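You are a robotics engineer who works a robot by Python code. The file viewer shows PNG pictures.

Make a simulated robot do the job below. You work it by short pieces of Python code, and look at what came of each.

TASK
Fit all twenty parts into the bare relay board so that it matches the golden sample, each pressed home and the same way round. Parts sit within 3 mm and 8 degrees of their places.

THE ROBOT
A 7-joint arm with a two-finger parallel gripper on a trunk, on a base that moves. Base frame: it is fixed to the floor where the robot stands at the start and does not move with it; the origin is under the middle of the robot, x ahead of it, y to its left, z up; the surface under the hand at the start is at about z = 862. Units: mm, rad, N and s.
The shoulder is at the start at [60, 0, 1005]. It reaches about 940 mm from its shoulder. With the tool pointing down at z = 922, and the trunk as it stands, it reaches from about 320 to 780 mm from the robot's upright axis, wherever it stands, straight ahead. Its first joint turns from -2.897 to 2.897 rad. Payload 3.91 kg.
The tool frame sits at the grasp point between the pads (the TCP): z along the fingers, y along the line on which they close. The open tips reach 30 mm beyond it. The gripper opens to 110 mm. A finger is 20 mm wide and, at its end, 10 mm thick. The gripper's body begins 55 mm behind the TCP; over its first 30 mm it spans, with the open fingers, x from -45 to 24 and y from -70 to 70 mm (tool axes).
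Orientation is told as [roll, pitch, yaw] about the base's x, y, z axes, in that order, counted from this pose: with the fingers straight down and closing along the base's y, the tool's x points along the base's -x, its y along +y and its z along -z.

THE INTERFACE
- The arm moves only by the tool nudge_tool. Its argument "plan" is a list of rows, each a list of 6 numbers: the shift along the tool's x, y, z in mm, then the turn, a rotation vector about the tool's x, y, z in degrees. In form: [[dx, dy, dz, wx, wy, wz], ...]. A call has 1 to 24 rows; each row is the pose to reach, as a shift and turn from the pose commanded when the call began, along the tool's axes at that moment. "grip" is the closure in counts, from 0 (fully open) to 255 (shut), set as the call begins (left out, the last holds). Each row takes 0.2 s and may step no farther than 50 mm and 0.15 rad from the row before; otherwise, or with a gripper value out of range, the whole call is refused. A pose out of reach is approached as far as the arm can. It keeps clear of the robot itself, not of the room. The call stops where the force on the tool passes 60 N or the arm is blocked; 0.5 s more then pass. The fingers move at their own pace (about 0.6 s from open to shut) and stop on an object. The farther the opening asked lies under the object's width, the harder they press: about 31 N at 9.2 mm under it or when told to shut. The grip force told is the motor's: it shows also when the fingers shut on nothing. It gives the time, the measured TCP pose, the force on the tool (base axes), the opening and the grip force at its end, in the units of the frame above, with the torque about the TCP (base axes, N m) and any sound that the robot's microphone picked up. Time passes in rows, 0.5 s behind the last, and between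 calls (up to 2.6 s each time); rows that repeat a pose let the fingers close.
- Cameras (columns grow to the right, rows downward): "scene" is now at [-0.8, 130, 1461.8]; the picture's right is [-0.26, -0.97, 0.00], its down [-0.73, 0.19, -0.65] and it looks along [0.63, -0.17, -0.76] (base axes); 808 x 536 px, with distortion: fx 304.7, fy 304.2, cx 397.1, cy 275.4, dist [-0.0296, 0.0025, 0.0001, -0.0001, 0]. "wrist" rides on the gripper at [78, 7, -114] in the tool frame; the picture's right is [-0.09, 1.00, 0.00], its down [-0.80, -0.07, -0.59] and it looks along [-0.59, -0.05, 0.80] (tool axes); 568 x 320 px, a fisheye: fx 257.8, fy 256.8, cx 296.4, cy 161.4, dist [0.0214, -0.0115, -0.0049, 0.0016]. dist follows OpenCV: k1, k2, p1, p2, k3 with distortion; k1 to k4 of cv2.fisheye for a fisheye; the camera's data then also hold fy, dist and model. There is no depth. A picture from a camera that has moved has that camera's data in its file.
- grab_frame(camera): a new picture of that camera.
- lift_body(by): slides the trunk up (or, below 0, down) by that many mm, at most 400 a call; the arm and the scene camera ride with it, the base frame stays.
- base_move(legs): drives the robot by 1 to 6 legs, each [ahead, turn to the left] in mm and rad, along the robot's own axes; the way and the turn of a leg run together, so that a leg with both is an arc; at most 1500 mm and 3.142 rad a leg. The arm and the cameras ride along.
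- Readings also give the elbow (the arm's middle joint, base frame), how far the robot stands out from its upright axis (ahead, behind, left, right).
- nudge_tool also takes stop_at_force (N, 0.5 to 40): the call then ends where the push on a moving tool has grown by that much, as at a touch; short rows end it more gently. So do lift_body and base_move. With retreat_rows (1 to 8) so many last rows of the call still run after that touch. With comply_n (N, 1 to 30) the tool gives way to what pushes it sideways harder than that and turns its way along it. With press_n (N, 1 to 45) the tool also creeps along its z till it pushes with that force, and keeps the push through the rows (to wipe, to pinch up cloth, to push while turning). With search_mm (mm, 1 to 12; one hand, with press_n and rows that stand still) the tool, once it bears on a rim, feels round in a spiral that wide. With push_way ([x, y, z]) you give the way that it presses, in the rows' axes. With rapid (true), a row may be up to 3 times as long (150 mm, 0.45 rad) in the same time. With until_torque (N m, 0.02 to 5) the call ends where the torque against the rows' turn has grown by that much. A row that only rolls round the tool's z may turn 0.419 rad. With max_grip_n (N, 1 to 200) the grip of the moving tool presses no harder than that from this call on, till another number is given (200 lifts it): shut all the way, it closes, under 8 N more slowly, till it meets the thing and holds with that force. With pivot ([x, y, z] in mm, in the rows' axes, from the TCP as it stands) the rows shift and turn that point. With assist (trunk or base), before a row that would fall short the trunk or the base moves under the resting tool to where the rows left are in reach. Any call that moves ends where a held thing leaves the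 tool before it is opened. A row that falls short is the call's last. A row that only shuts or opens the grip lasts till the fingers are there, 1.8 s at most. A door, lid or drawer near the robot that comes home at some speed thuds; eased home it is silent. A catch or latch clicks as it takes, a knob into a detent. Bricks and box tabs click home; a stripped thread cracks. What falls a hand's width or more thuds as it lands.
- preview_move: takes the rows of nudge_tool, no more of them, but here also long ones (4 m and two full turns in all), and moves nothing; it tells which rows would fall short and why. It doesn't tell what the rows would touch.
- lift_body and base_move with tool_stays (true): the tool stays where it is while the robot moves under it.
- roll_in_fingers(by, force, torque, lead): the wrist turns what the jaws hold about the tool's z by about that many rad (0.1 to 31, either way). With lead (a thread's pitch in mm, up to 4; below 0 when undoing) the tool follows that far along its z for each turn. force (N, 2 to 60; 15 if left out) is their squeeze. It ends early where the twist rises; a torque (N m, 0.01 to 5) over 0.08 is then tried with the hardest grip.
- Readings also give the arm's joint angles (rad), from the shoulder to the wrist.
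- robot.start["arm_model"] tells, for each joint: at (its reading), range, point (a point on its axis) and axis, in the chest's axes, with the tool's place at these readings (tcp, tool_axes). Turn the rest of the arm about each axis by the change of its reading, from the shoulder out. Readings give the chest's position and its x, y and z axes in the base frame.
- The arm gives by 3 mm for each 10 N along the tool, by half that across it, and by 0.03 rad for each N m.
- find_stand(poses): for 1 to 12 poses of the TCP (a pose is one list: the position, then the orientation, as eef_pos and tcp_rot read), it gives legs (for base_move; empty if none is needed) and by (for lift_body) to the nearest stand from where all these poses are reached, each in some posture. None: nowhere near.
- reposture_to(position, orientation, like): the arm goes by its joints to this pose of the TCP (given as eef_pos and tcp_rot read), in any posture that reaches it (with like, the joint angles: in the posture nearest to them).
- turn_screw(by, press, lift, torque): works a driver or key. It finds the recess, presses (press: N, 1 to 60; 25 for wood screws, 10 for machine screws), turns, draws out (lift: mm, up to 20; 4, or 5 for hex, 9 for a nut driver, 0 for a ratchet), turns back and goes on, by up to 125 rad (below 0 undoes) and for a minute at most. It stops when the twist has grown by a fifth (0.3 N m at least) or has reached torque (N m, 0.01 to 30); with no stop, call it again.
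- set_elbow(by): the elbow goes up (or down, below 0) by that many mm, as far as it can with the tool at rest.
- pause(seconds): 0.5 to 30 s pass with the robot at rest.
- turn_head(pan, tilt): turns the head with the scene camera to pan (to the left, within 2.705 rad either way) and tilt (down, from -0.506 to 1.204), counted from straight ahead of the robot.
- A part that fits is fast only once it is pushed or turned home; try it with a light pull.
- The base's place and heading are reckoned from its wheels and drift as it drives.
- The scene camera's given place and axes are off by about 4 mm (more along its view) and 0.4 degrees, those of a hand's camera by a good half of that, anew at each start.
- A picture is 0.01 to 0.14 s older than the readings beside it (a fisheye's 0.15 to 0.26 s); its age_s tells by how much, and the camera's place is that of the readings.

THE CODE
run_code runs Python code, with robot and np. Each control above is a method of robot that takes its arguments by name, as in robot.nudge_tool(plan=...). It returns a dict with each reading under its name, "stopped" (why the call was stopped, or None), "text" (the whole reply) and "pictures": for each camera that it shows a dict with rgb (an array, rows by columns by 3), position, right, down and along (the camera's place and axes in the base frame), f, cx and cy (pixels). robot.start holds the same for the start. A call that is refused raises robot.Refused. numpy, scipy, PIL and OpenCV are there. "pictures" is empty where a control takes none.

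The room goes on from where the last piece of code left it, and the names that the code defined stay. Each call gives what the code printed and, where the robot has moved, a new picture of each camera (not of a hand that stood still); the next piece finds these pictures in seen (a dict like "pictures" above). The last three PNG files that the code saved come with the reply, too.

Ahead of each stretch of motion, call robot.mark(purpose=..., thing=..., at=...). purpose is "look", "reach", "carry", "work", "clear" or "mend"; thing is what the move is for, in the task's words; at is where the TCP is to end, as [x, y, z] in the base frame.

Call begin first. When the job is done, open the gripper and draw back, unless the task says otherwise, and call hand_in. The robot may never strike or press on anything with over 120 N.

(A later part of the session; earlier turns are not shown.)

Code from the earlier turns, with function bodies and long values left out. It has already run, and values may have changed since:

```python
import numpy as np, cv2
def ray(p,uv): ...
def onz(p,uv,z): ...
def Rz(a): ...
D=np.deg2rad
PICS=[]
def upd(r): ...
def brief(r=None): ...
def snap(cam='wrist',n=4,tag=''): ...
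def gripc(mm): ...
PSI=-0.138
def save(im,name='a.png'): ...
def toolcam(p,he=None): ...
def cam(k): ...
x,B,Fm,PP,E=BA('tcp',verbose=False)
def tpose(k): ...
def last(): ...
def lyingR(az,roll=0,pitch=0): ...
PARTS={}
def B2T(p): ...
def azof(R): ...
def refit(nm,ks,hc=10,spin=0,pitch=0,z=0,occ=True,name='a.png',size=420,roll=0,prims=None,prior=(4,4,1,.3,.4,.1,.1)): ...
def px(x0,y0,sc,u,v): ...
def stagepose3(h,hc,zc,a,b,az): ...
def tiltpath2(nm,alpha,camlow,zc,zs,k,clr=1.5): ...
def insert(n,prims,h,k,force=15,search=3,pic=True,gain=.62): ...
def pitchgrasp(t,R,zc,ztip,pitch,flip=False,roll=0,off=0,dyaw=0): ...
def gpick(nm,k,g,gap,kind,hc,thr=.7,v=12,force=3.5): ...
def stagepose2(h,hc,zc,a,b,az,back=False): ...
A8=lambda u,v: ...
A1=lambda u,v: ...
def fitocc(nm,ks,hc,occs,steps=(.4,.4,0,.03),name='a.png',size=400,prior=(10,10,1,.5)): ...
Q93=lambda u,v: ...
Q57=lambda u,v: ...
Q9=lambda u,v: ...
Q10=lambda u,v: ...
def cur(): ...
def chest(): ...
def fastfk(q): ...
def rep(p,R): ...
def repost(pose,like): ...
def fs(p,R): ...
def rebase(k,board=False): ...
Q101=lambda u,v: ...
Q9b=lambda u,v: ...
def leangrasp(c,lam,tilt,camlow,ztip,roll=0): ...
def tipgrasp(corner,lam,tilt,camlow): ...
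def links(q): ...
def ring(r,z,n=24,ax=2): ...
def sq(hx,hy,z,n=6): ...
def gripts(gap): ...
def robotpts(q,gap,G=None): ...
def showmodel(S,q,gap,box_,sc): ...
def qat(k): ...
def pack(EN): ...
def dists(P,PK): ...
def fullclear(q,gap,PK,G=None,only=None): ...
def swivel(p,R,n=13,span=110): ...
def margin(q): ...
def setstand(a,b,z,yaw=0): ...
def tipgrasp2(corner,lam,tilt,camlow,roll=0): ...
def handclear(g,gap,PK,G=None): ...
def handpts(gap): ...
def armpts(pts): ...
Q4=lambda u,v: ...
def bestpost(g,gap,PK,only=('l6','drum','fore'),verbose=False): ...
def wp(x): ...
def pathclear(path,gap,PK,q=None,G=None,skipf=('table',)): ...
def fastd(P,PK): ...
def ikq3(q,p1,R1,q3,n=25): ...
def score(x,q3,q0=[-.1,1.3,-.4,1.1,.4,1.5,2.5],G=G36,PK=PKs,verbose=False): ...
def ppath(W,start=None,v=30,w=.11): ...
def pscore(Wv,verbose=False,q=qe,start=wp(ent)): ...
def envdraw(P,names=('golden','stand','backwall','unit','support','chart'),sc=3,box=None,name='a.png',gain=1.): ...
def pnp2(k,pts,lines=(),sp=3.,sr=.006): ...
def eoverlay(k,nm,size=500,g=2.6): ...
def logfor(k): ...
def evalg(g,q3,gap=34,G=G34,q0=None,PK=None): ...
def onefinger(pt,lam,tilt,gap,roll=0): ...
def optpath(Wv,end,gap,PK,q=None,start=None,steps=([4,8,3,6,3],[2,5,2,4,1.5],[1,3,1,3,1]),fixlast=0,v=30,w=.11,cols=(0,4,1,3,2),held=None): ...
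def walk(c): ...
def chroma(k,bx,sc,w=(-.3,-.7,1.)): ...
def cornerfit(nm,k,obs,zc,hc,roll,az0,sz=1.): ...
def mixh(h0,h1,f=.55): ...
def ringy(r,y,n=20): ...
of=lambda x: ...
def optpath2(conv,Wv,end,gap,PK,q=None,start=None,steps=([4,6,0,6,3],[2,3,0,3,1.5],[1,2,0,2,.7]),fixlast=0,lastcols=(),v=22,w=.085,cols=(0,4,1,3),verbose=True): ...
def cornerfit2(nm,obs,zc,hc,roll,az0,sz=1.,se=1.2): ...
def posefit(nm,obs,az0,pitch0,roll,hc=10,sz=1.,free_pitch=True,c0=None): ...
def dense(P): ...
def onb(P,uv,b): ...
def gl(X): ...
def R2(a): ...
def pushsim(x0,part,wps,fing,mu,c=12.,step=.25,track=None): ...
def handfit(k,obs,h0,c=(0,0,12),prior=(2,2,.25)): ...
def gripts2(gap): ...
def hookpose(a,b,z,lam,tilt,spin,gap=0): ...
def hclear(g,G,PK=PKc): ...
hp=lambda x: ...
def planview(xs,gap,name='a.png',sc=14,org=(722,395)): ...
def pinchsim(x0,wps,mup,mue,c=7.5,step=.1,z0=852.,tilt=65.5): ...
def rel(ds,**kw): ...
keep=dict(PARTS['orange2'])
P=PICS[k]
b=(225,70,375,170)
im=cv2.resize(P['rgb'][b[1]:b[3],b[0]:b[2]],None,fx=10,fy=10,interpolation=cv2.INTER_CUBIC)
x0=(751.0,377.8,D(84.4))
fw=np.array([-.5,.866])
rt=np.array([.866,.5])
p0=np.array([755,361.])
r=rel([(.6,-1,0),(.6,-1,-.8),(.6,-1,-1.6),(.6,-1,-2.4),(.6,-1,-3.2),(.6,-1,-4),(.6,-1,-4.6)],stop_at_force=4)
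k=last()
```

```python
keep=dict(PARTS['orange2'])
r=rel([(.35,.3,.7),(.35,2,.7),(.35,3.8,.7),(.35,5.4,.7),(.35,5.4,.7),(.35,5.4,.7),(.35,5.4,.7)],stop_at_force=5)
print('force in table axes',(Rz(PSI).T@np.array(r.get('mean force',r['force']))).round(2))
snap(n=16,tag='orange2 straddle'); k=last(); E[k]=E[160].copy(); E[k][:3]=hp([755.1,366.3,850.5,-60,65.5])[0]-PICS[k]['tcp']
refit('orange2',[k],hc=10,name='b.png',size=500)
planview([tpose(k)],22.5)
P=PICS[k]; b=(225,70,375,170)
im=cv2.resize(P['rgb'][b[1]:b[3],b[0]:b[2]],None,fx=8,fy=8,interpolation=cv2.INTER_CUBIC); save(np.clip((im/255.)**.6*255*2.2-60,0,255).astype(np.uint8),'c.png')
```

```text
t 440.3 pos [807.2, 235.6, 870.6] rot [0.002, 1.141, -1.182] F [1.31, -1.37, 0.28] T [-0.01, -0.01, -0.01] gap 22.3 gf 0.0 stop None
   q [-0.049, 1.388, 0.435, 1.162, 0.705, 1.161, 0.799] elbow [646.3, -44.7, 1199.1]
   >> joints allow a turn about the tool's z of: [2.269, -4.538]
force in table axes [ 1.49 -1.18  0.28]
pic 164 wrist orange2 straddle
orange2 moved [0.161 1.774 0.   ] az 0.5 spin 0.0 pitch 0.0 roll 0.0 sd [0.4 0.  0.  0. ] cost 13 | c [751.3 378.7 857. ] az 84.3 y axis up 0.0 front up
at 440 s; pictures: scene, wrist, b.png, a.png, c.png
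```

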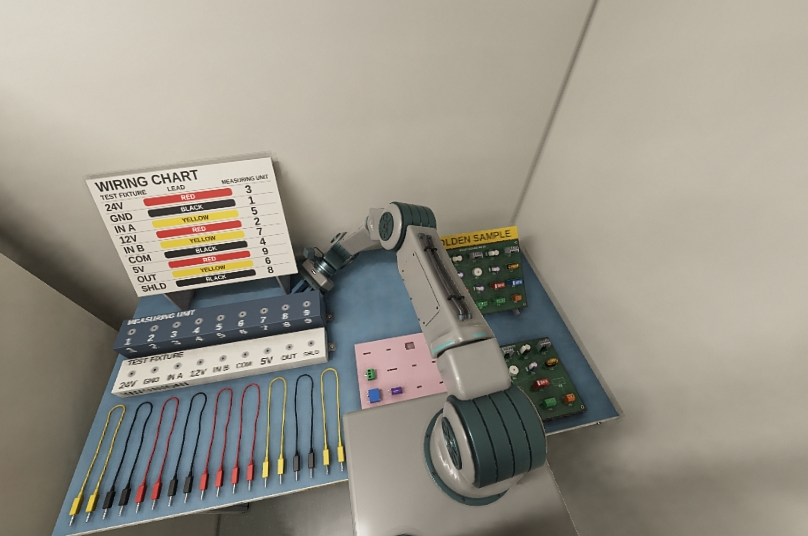

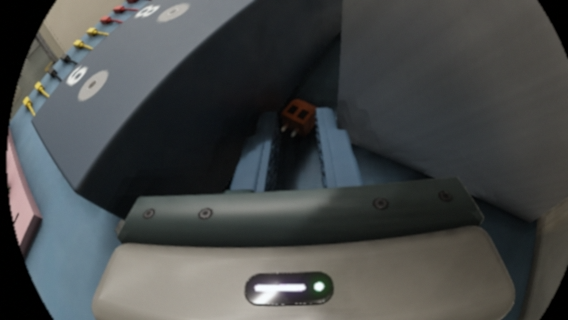

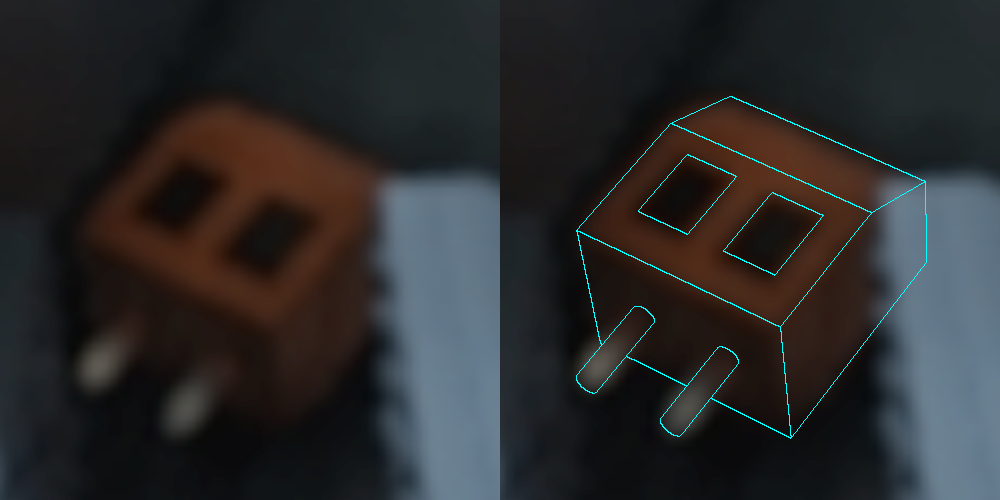

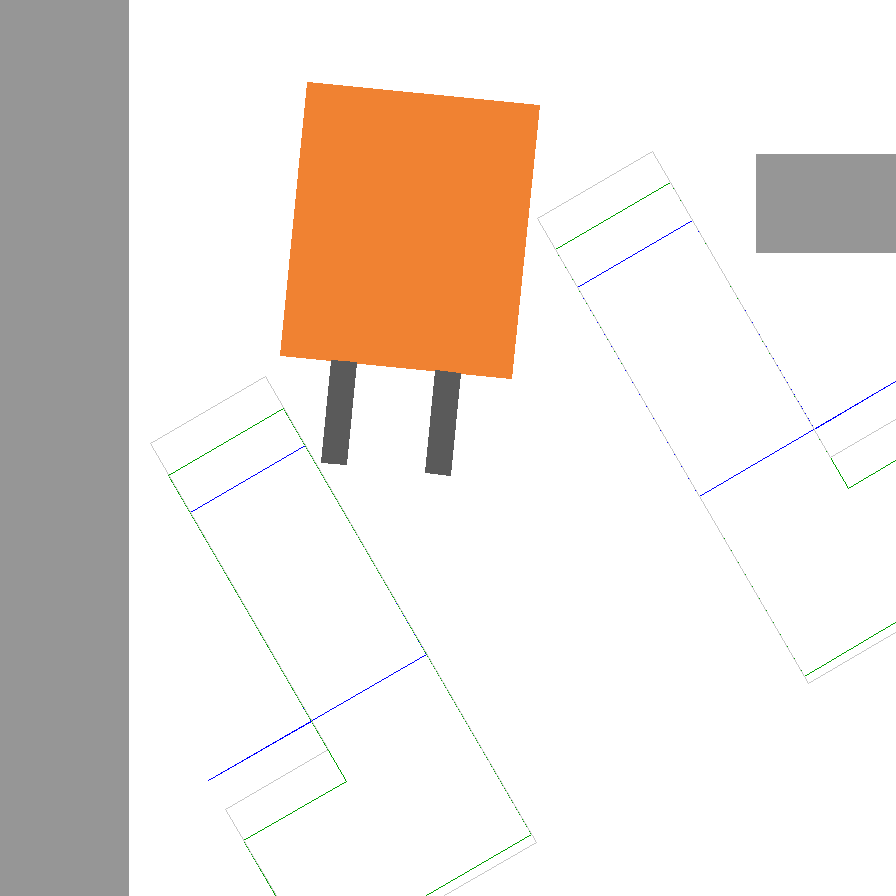

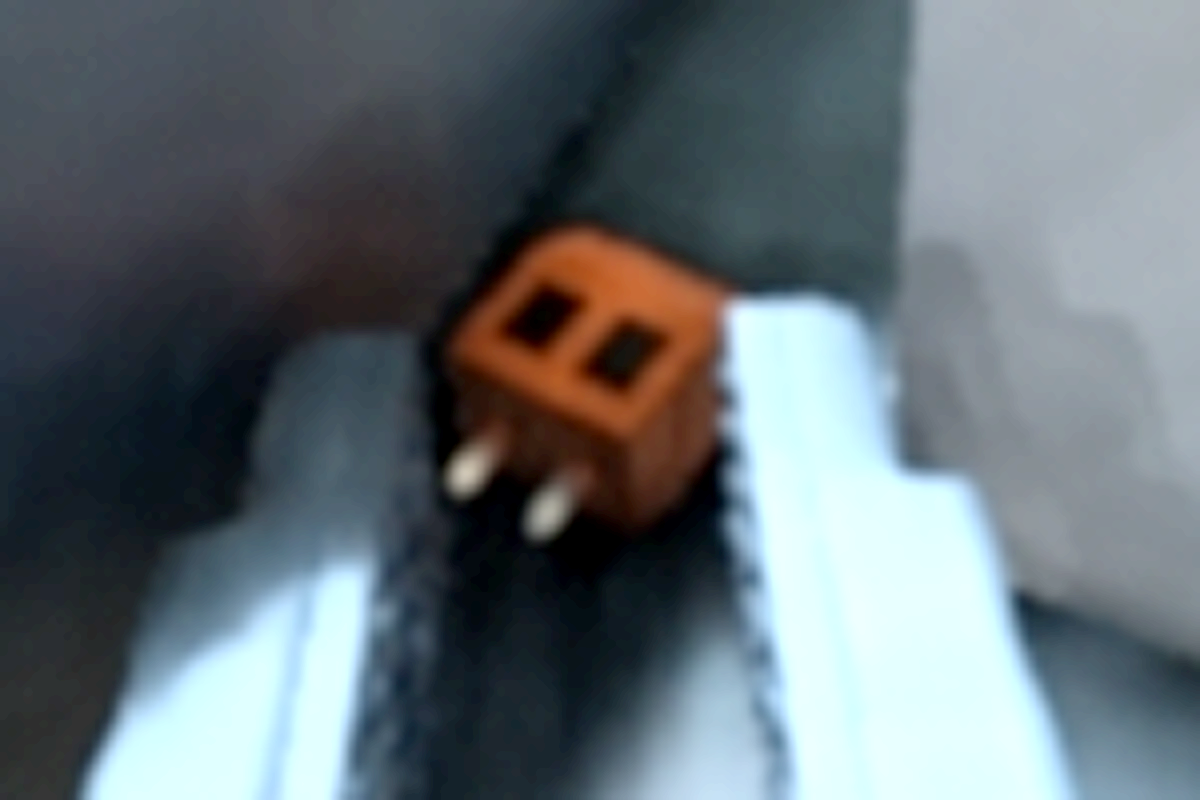

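```python
keep=dict(PARTS['orange2'])
r=rel([(.4,1,0),(.4,2.1,0),(.4,2.1,0),(.4,2.1,0),(.4,2.1,0)],stop_at_force=5)
print('force in table axes',(Rz(PSI).T@np.array(r.get('mean force',r['force']))).round(2))
snap(n=16,tag='orange2 straddle2'); k=last(); E[k]=E[160].copy(); E[k][:3]=hp([755.3,368.5,850.5,-60,65.5])[0]-PICS[k]['tcp']
refit('orange2',[k],hc=10,name='b.png',size=500)
planview([tpose(k)],22.5)
Q=PARTS['orange2']; c=B2T(Q['t']+Q['R']@[0,0,9.8]); x0=(c[0],c[1],azof(Q['R']))
print([pinchsim(x0,np.array([[755.3,368.5,-60,22.3],[755.3,368.5,-60,0]]),mp,me,z0=850.5,step=.12).tolist() for mp,me in((1.,.5),(.7,.5),(.5,.3))])
```

```text
t 441.5 pos [807.3, 238.2, 871.2] rot [0.0, 1.143, -1.184] F [-1.0, -1.21, 0.12] T [-0.03, 0.02, 0.02] gap 22.3 gf 0.0 stop None
   q [-0.054, 1.391, 0.435, 1.155, 0.705, 1.161, 0.805] elbow [645.8, -44.5, 1194.4]
   >> joints allow a turn about the tool's z of: [2.269, -4.538]
force in table axes [-0.82 -1.34  0.12]
pic 165 wrist orange2 straddle2
orange2 moved [ 0.269 -0.446  0.   ] az 1.7 spin 0.0 pitch 0.0 roll 0.0 sd [0.4 0.  0.  0. ] cost 12 | c [751.6 378.3 857. ] az 86.0 y axis up 0.0 front up
[[751.7, 378.4, 86.5, 22.3, 10.3], [751.7, 378.4, 86.5, 22.3, 10.3], [751.7, 378.3, 86.8, 22.3, 10.3]]
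at 442 s; pictures: scene, wrist, b.png, a.png
```

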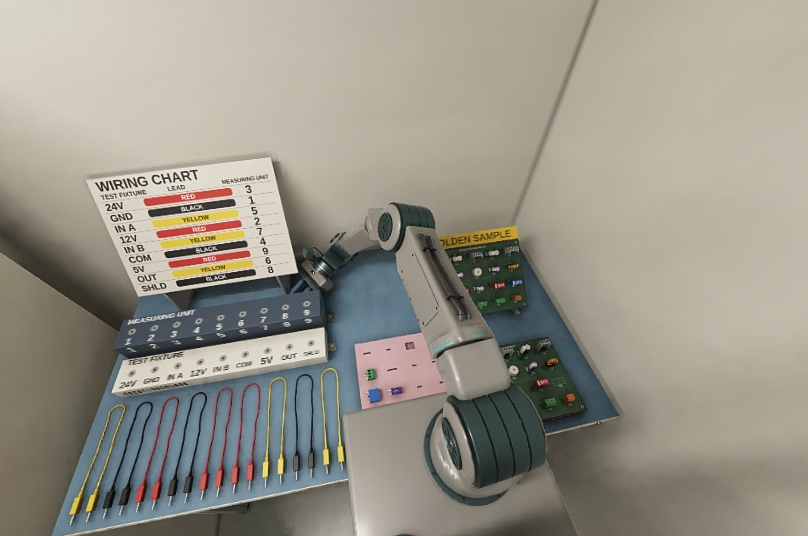

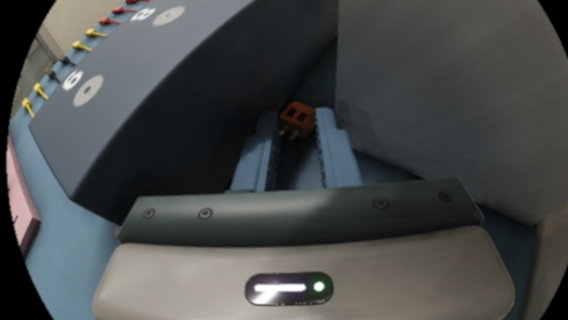

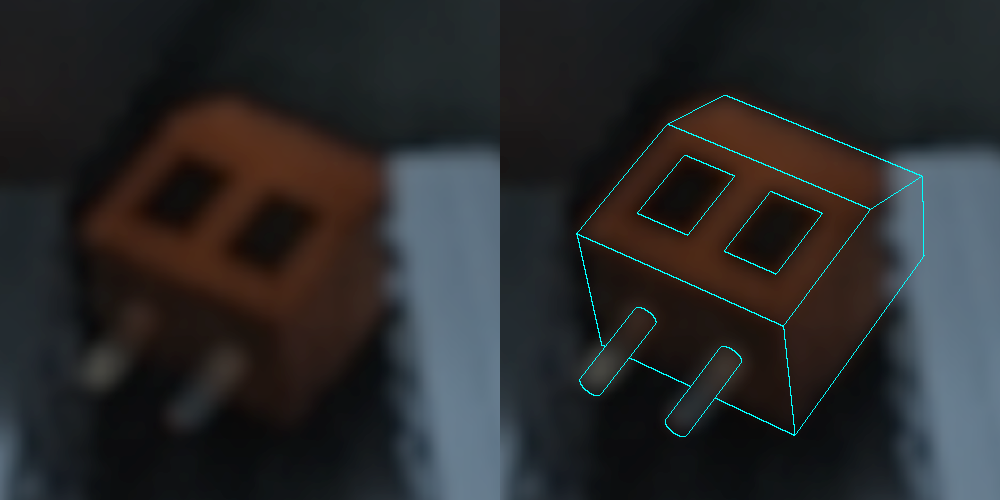

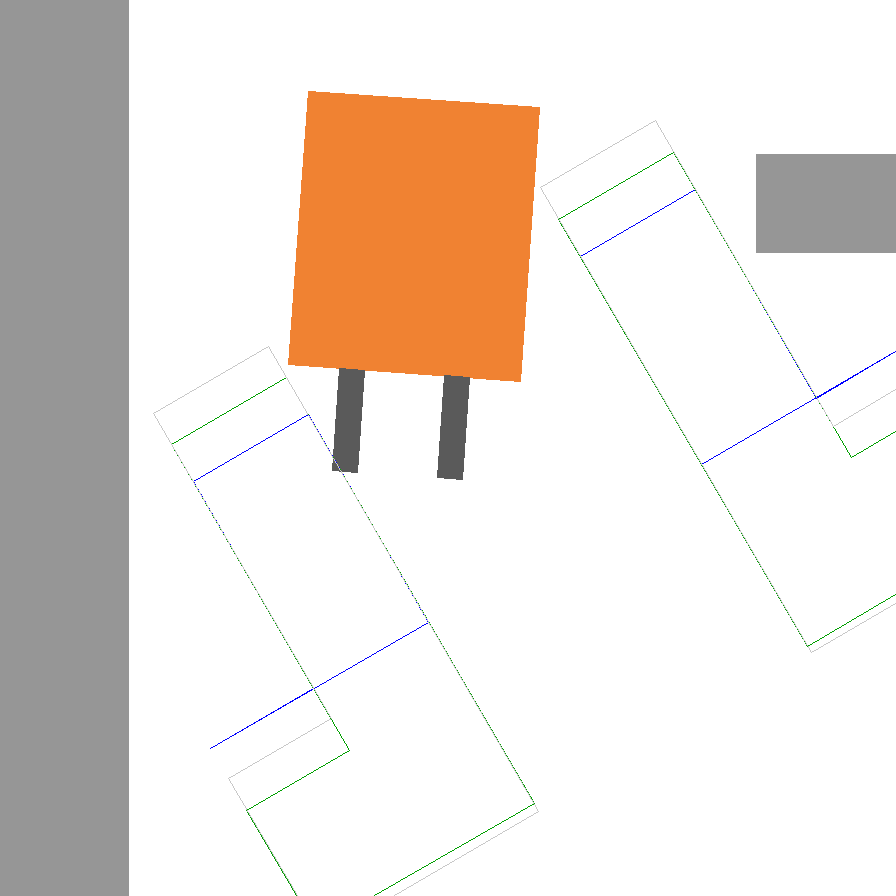

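```python
keep=dict(PARTS['orange2'])
r=upd(robot.nudge_tool(plan=[[0]*6]*3,grip=255,max_grip_n=6)); brief(r)
snap(n=16,tag='orange2 pinched'); k=last(); E[k]=E[160].copy(); E[k][:3]=hp([755.5,368.8,850.5,-60,65.5])[0]-PICS[k]['tcp']
P=PICS[k]; b=(225,70,375,170)
im=cv2.resize(P['rgb'][b[1]:b[3],b[0]:b[2]],None,fx=8,fy=8,interpolation=cv2.INTER_CUBIC); save(np.clip((im/255.)**.6*255*2.0-50,0,255).astype(np.uint8),'c.png')
```

```text
t 443.5 pos [808.0, 238.3, 871.9] rot [0.0, 1.143, -1.184] F [-0.18, -0.23, 0.33] T [0.01, 0.01, 0.05] gap 0.0 gf 13.1 stop None
   q [-0.056, 1.393, 0.435, 1.15, 0.705, 1.162, 0.806] elbow [645.8, -44.5, 1194.4]
   >> joints allow a turn about the tool's z of: [2.269, -4.538]
pic 166 wrist orange2 pinched
at 444 s; pictures: scene, wrist, c.png
```

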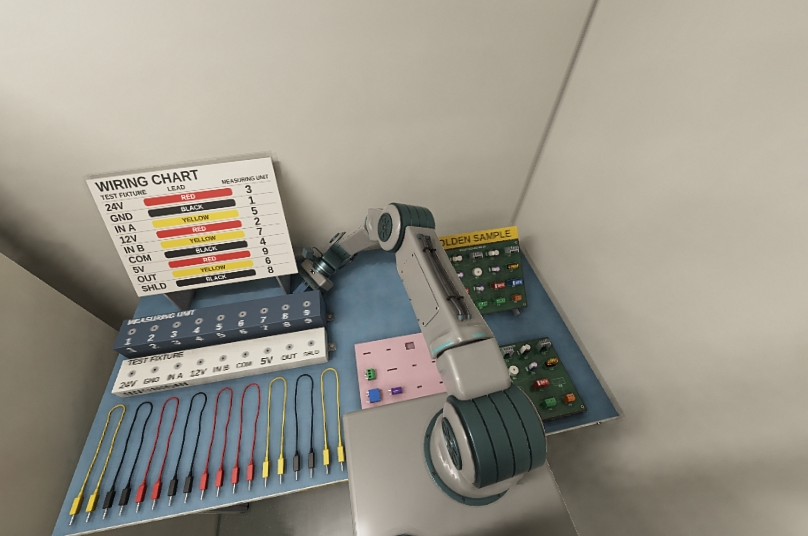

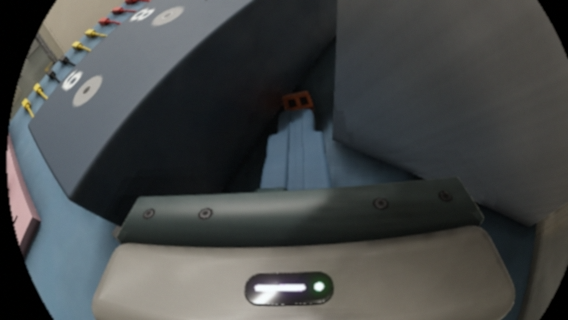

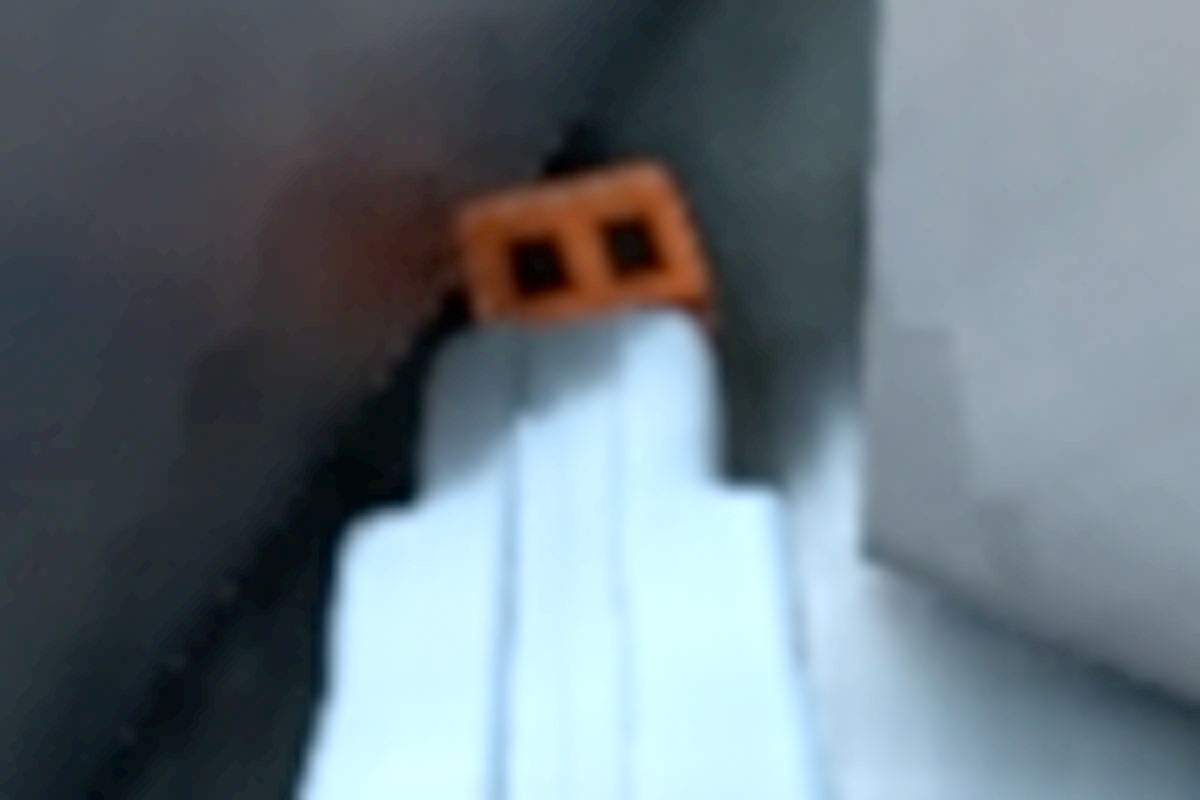

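```python
k=166; P=cam(k)
h1=onz(P,np.array(px(225,70,8,538,265)),863.8); h2=onz(P,np.array(px(225,70,8,630,243)),863.8)
print(B2T(h1),B2T(h2))
m=(h1+h2)/2; d=(h2-h1); az=np.arctan2(d[1],d[0])+np.pi/2
R=lyingR(az,0); PARTS['orange2']=dict(prims=keep['prims'],t=np.r_[m[:2],857]-R@[0,0,6],R=R)
refit('orange2',[k],hc=10,name='b.png',size=500)
planview([tpose(k)],0,org=(722,405))
```

```text
[744.345 382.91  863.8  ] [750.024 388.081 863.8  ]
orange2 moved [ 0.693 -1.     0.   ] az -2.7 spin 0.0 pitch 0.0 roll 0.0 sd [1.4 0.  0.  0. ] cost 29 | c [745.3 387.6 857. ] az 129.6 y axis up 0.0 front up
at 444 s; pictures: b.png, a.png
```

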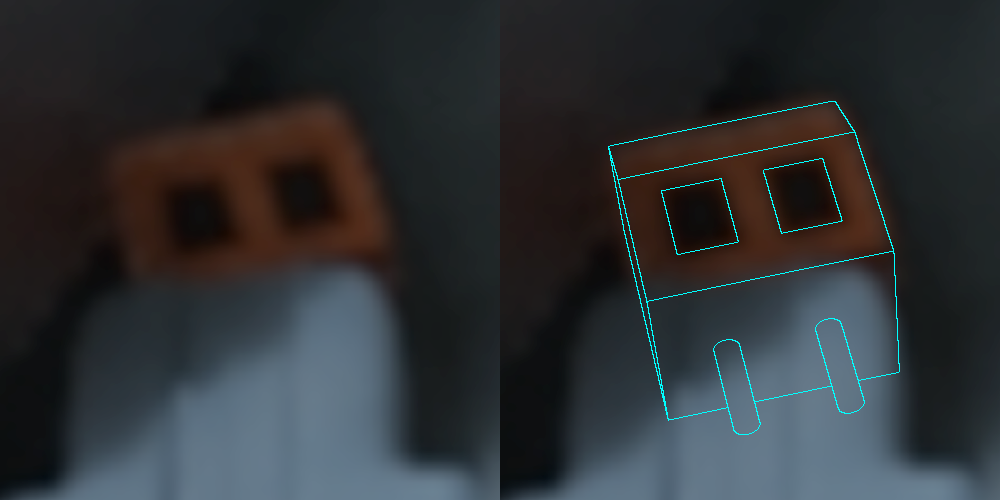

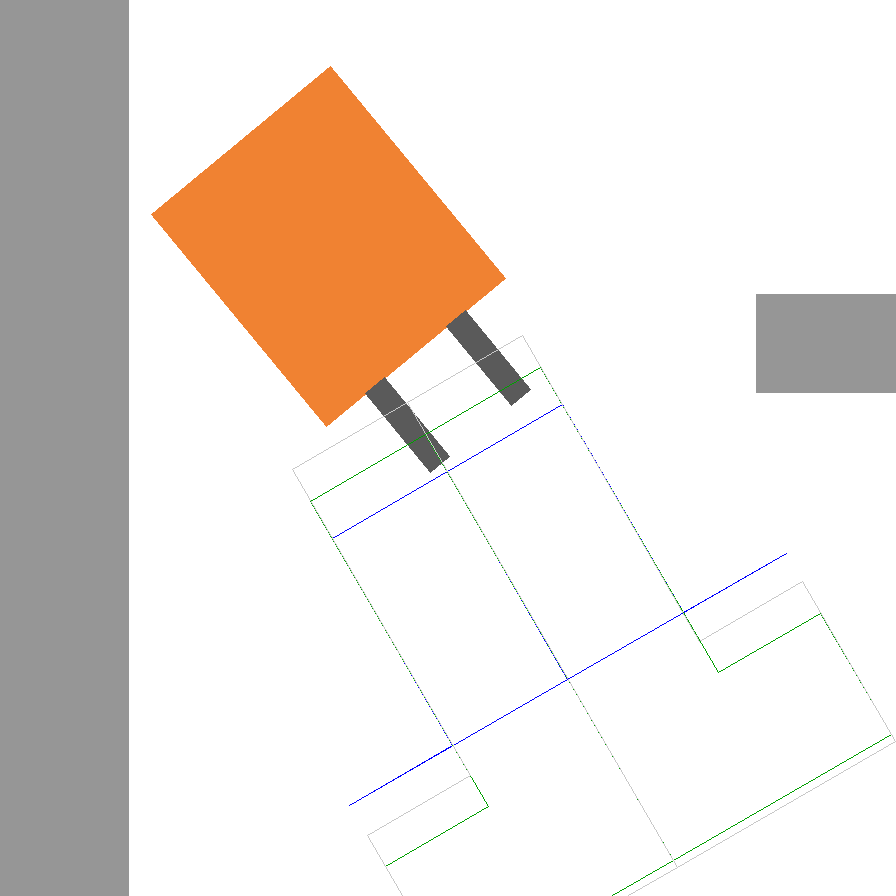

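```python
P=toolcam(PICS[166])
for nm,uv in dict(tipL=(424,400),tipR=(719,390),baseL=(416,500),baseR=(722,478),shL=(345,520),shR=(780,490),shL2=(305,790),shR2=(825,790),endL=(470,326),endR=(670,308)).items():
    d=ray(P,np.array(px(225,70,8,*uv))); o=P['position']; print(nm,(o+d*(10-o[0])/d[0]).round(1))
def pinchsim2(x0,wps,mup,mue,mupin,c=7.5,step=.08,z0=850.5,tilt=65.5,wall=732.6,th=10.3,track=None):
    x=np.array(x0,float); M=np.diag([1,1,1/c**2]); wps=np.array(wps,float); ct=1/np.tan(D(tilt))
    body=np.array([[-9.8,-8.3],[9.8,-8.3],[9.8,8.3],[-9.8,8.3]]); pins=[np.array([[-17.1,-.3],[-16.4,-.9],[-9.8,-.9],[-9.8,.9],[-16.4,.9],[-17.1,.3]])+[0,s*3.75] for s in(-1,1)]
    def pen(P,Qp):
        E_=np.roll(Qp,-1,0)-Qp; N=np.c_[E_[:,1],-E_[:,0]]/np.linalg.norm(E_,axis=1)[:,None]; d=np.einsum('pij,ij->pi',P[:,None]-Qp[None],N); j=d.argmax(1); dd=d.max(1)
        return [(P[i],N[j[i]],dd[i]) for i in range(len(P)) if dd[i]<.1]
    for w0,w1 in zip(wps[:-1],wps[1:]):
        n=max(1,int(np.ceil(max(np.linalg.norm((w1-w0)[:2]),abs(w1-w0)[3]*.5)/step)))
        for i in range(n):
            f=w0+(w1-w0)*i/n; df=(w1-w0)/n; Rf=R2(D(f[2]+180)); C=[]
            for s in(-1,1):
                u=df[:2]+Rf@[0,s*df[3]/2]
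                for ip,(poly,z) in enumerate(((body,863.8),(pins[0],857.3),(pins[1],857.3))):
                    e=(z-z0)*ct; y0,y1=sorted((s*f[3]/2,s*(f[3]/2+th))); Fw=np.array([[-12,y0],[e,y0],[e,y1],[-12,y1]])@Rf.T+f[:2]; P=poly@R2(x[2]).T+x[:2]
                    for p,nn,d in [(p,-nn,d) for p,nn,d in pen(Fw,P)]+pen(P,Fw):
                        C.append((p,nn,d,u,mupin if ip else (mup if abs(nn@Rf[:,1])>.75 else mue)))
            for p in body@R2(x[2]).T+x[:2]:
                if p[0]<wall+.1: C.append((p,np.array([1.,0]),p[0]-wall,np.zeros(2),.5))
            v=np.zeros(3); L=np.zeros((len(C),2))
            for it in range(30 if C else 0):
                for j,(p,nn,d,u,mu) in enumerate(C):
                    r=p-x[:2]
                    for ax,e in enumerate((nn,np.array([-nn[1],nn[0]]))):
                        J=np.r_[e,r[0]*e[1]-r[1]*e[0]]; l=L[j,ax]+(u@e-(d if d>0 else d*.3)*(ax==0)-J@v)/(J@M@J)
                        l=max(l,0) if ax==0 else np.clip(l,-mu*L[j,0],mu*L[j,0]); v+=M@J*(l-L[j,ax]); L[j,ax]=l
            x+=v
            if C and min(cc[2] for cc in C)<-.35: break
        else:
            if track is not None: track.append(np.round([x[0],x[1],np.rad2deg(x[2])],1).tolist())
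            continue
        break
    q=Rf.T@(x[:2]-f[:2])
    return np.round([x[0],x[1],np.rad2deg(x[2]),f[3],q[0]],1).tolist()
for mp,me,mq in((1,.3,1),(1,.3,.3),(1,.3,.1),(.3,.3,.3),(.3,.3,.1),(.1,.1,.1),(.5,.5,.5)):
    print(mp,me,mq,pinchsim2((751.7,378.4,D(86.8)),[[755.3,368.5,-60,22.6],[755.4,368.6,-60,0]],mp,me,mq))
```

```text
tipL [ 10.  -10.1  16.8]
tipR [10.  10.6 14.8]
baseL [10.  -9.7  2.5]
baseR [10.  10.1  2.3]
shL [ 10.  -14.2   0.7]
shR [10.  13.7  0.3]
shL2 [ 10.  -13.6 -27.6]
shR2 [ 10.   13.5 -30.7]
endL [10.  -7.4 28.7]
endR [10.   7.8 29.1]
1 0.3 1 [749.7, 381.0, 103.6, 15.0, 13.6]
1 0.3 0.3 [752.2, 379.4, 93.1, 18.3, 11.0]
1 0.3 0.1 [752.2, 379.3, 93.4, 18.3, 10.9]
0.3 0.3 0.3 [750.9, 380.9, 103.1, 17.0, 12.9]
0.3 0.3 0.1 [750.9, 380.8, 103.3, 17.0, 12.9]
0.1 0.1 0.1 [749.3, 381.6, 113.3, 16.4, 14.3]
0.5 0.5 0.5 [749.2, 381.0, 107.0, 14.8, 13.8]
at 444 s; pictures: none, as the robot has not moved
```

```python
robot.mark(purpose='mend',thing='orange terminal block that slipped from the pinch',at=list(hp([754,373,851,-60,65.5])[0]))
def hrel(ds,**kw): return rel([(f_*fw[0]+r_*rt[0],f_*fw[1]+r_*rt[1],z_) for f_,r_,z_ in ds],**kw)
r=hrel([(-.5,1,0),(-.5,2,0),(-.5,2,0),(-.5,2,0)],grip=gripc(14))
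XH=np.array([755.5,368.8])+fw*-.5+rt*2
def hpic(tag,xh,z=850.6,fitit=True):
    snap(n=20,tag=tag); k=last(); E[k]=E[160].copy(); E[k][:3]=hp([*xh,z,-60,65.5])[0]-PICS[k]['tcp']
    if fitit: refit('orange2',[k],hc=10,name='b.png',size=500)
    Q=PARTS['orange2']
    for n_,v in dict(centre=(0,0,9.8),nearpin=(0,3.75,-7.3),farpin=(0,-3.75,-7.3),nearcorner=(0,8.3,0),farcorner=(0,-8.3,0)).items():
        d=B2T(Q['t']+Q['R']@np.array(v,float))[:2]-xh; print('   ',n_,'fwd %.1f lat %.1f'%(d@fw,d@rt))
    P=PICS[k]; b=(245,70,355,160)
    im=cv2.resize(P['rgb'][b[1]:b[3],b[0]:b[2]],None,fx=10,fy=10,interpolation=cv2.INTER_CUBIC); save(np.clip((im/255.)**.6*255*2.1-55,0,255).astype(np.uint8),'c.png')
    planview([tpose(k)],PICS[k]['gap'],org=(722,405)); return k
k=hpic('orange2 reopened',XH)
```

```text
t 444.4 pos [809.7, 239.2, 870.1] rot [0.0, 1.143, -1.184] F [0.43, -0.23, 0.0] T [-0.02, 0.01, -0.03] gap 14.1 gf 0.1 stop None
   q [-0.058, 1.396, 0.435, 1.141, 0.703, 1.169, 0.81] elbow [646.8, -42.3, 1194.4]
   >> joints allow a turn about the tool's z of: [2.269, -4.538]
pic 167 wrist orange2 reopened
orange2 moved [1.239 0.251 0.   ] az -2.6 spin 0.0 pitch 0.0 roll 0.0 sd [0.8 0.  0.  0. ] cost 64 | c [746.5 388.  857. ] az 127.0 y axis up 0.0 front up
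    centre fwd 21.4 lat -0.2
    nearpin fwd 4.0 lat -1.8
    farpin fwd 4.9 lat 5.6
    nearcorner fwd 10.7 lat -7.2
    farcorner fwd 12.7 lat 9.3
at 444 s; pictures: scene, wrist, b.png, c.png, a.png
```

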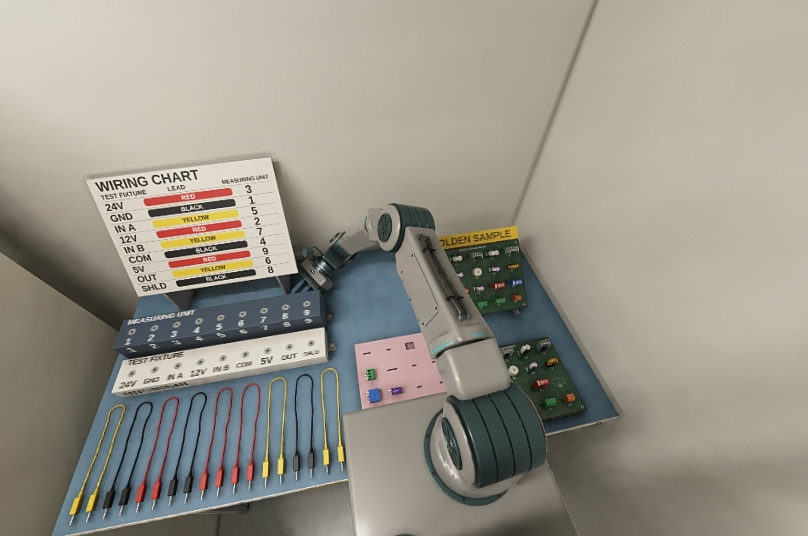

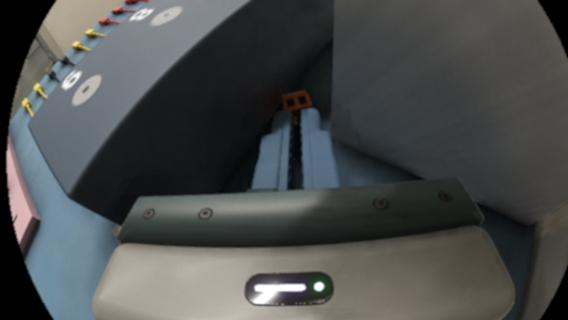

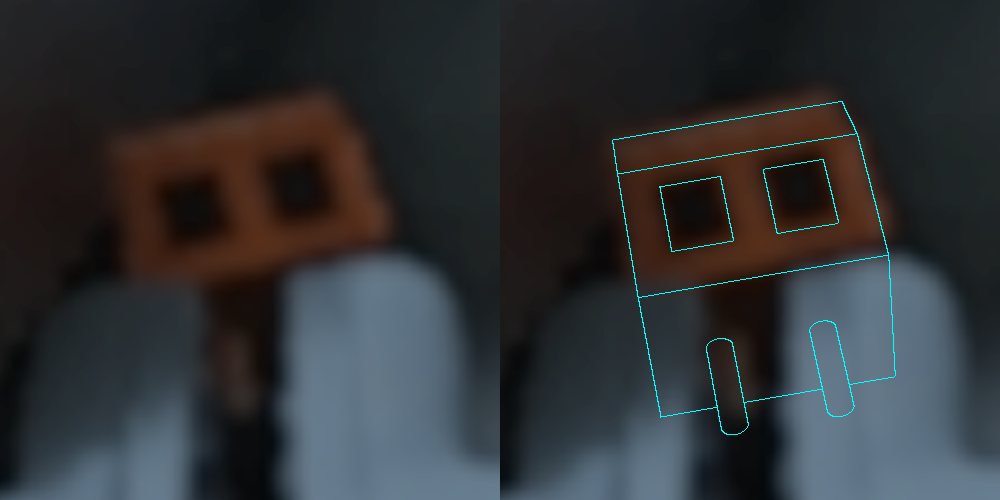

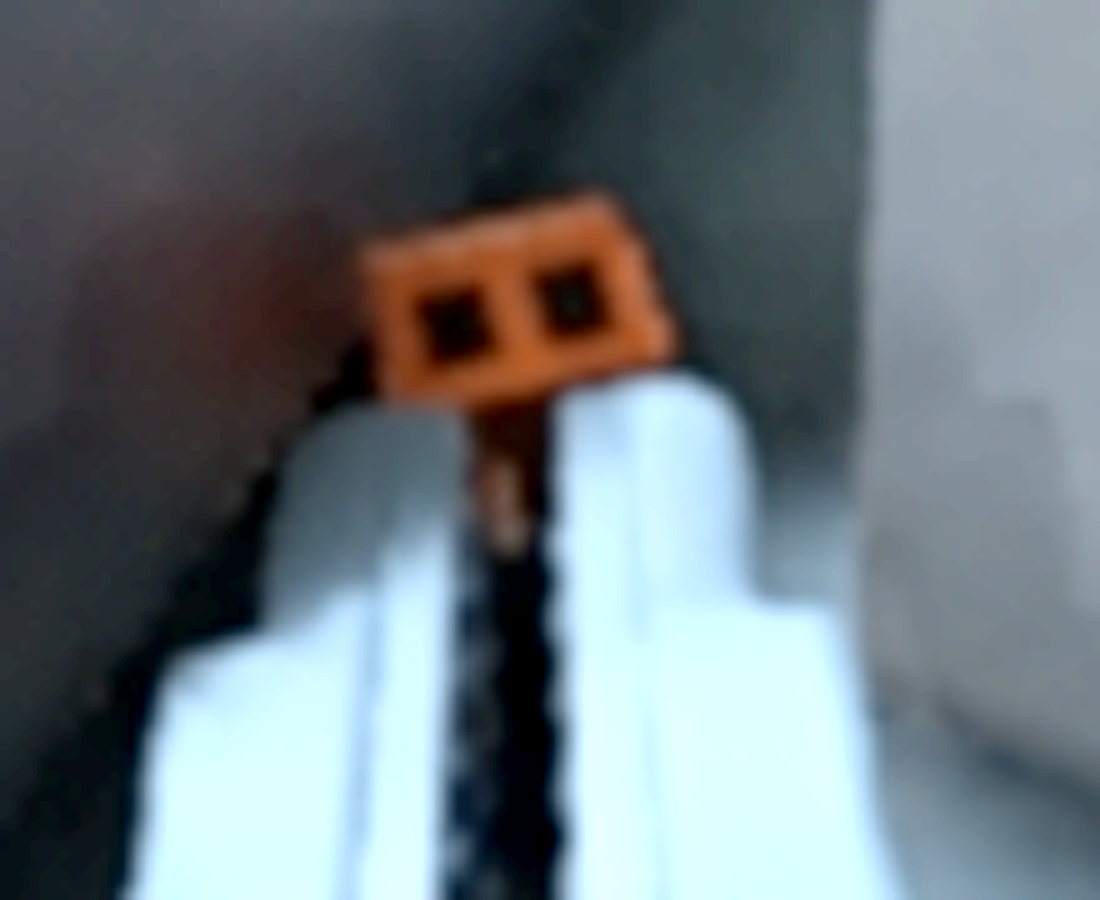

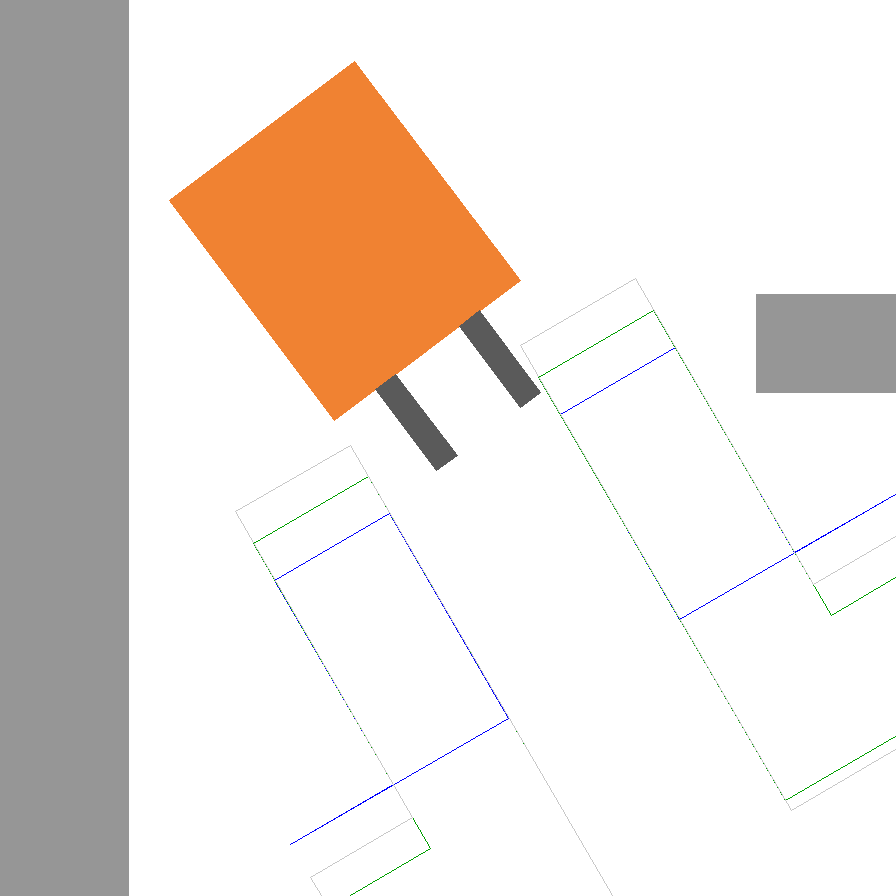

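```python
r=upd(robot.pause(seconds=.5)); brief(r)
k=hpic('orange2 reopened 2',XH)
```

```text
t 444.9 pos [809.6, 239.2, 870.1] rot [0.0, 1.143, -1.184] F [0.36, -0.13, 0.51] T [0.0, 0.01, 0.05] gap 14.1 gf 0.5 stop None
   q [-0.058, 1.396, 0.435, 1.141, 0.703, 1.168, 0.81] elbow [646.8, -42.3, 1194.4]
pic 168 wrist orange2 reopened 2
orange2 moved [-1.032  0.824  0.   ] az 3.7 spin 0.0 pitch 0.0 roll 0.0 sd [0.5 0.  0.  0. ] cost 18 | c [745.4 388.7 857. ] az 130.7 y axis up 0.0 front up
    centre fwd 22.6 lat -0.8
    nearpin fwd 5.1 lat -1.3
    farpin fwd 6.5 lat 6.1
    nearcorner fwd 11.4 lat -7.1
    farcorner fwd 14.5 lat 9.2
at 445 s; pictures: scene, wrist, b.png, c.png, a.png
```

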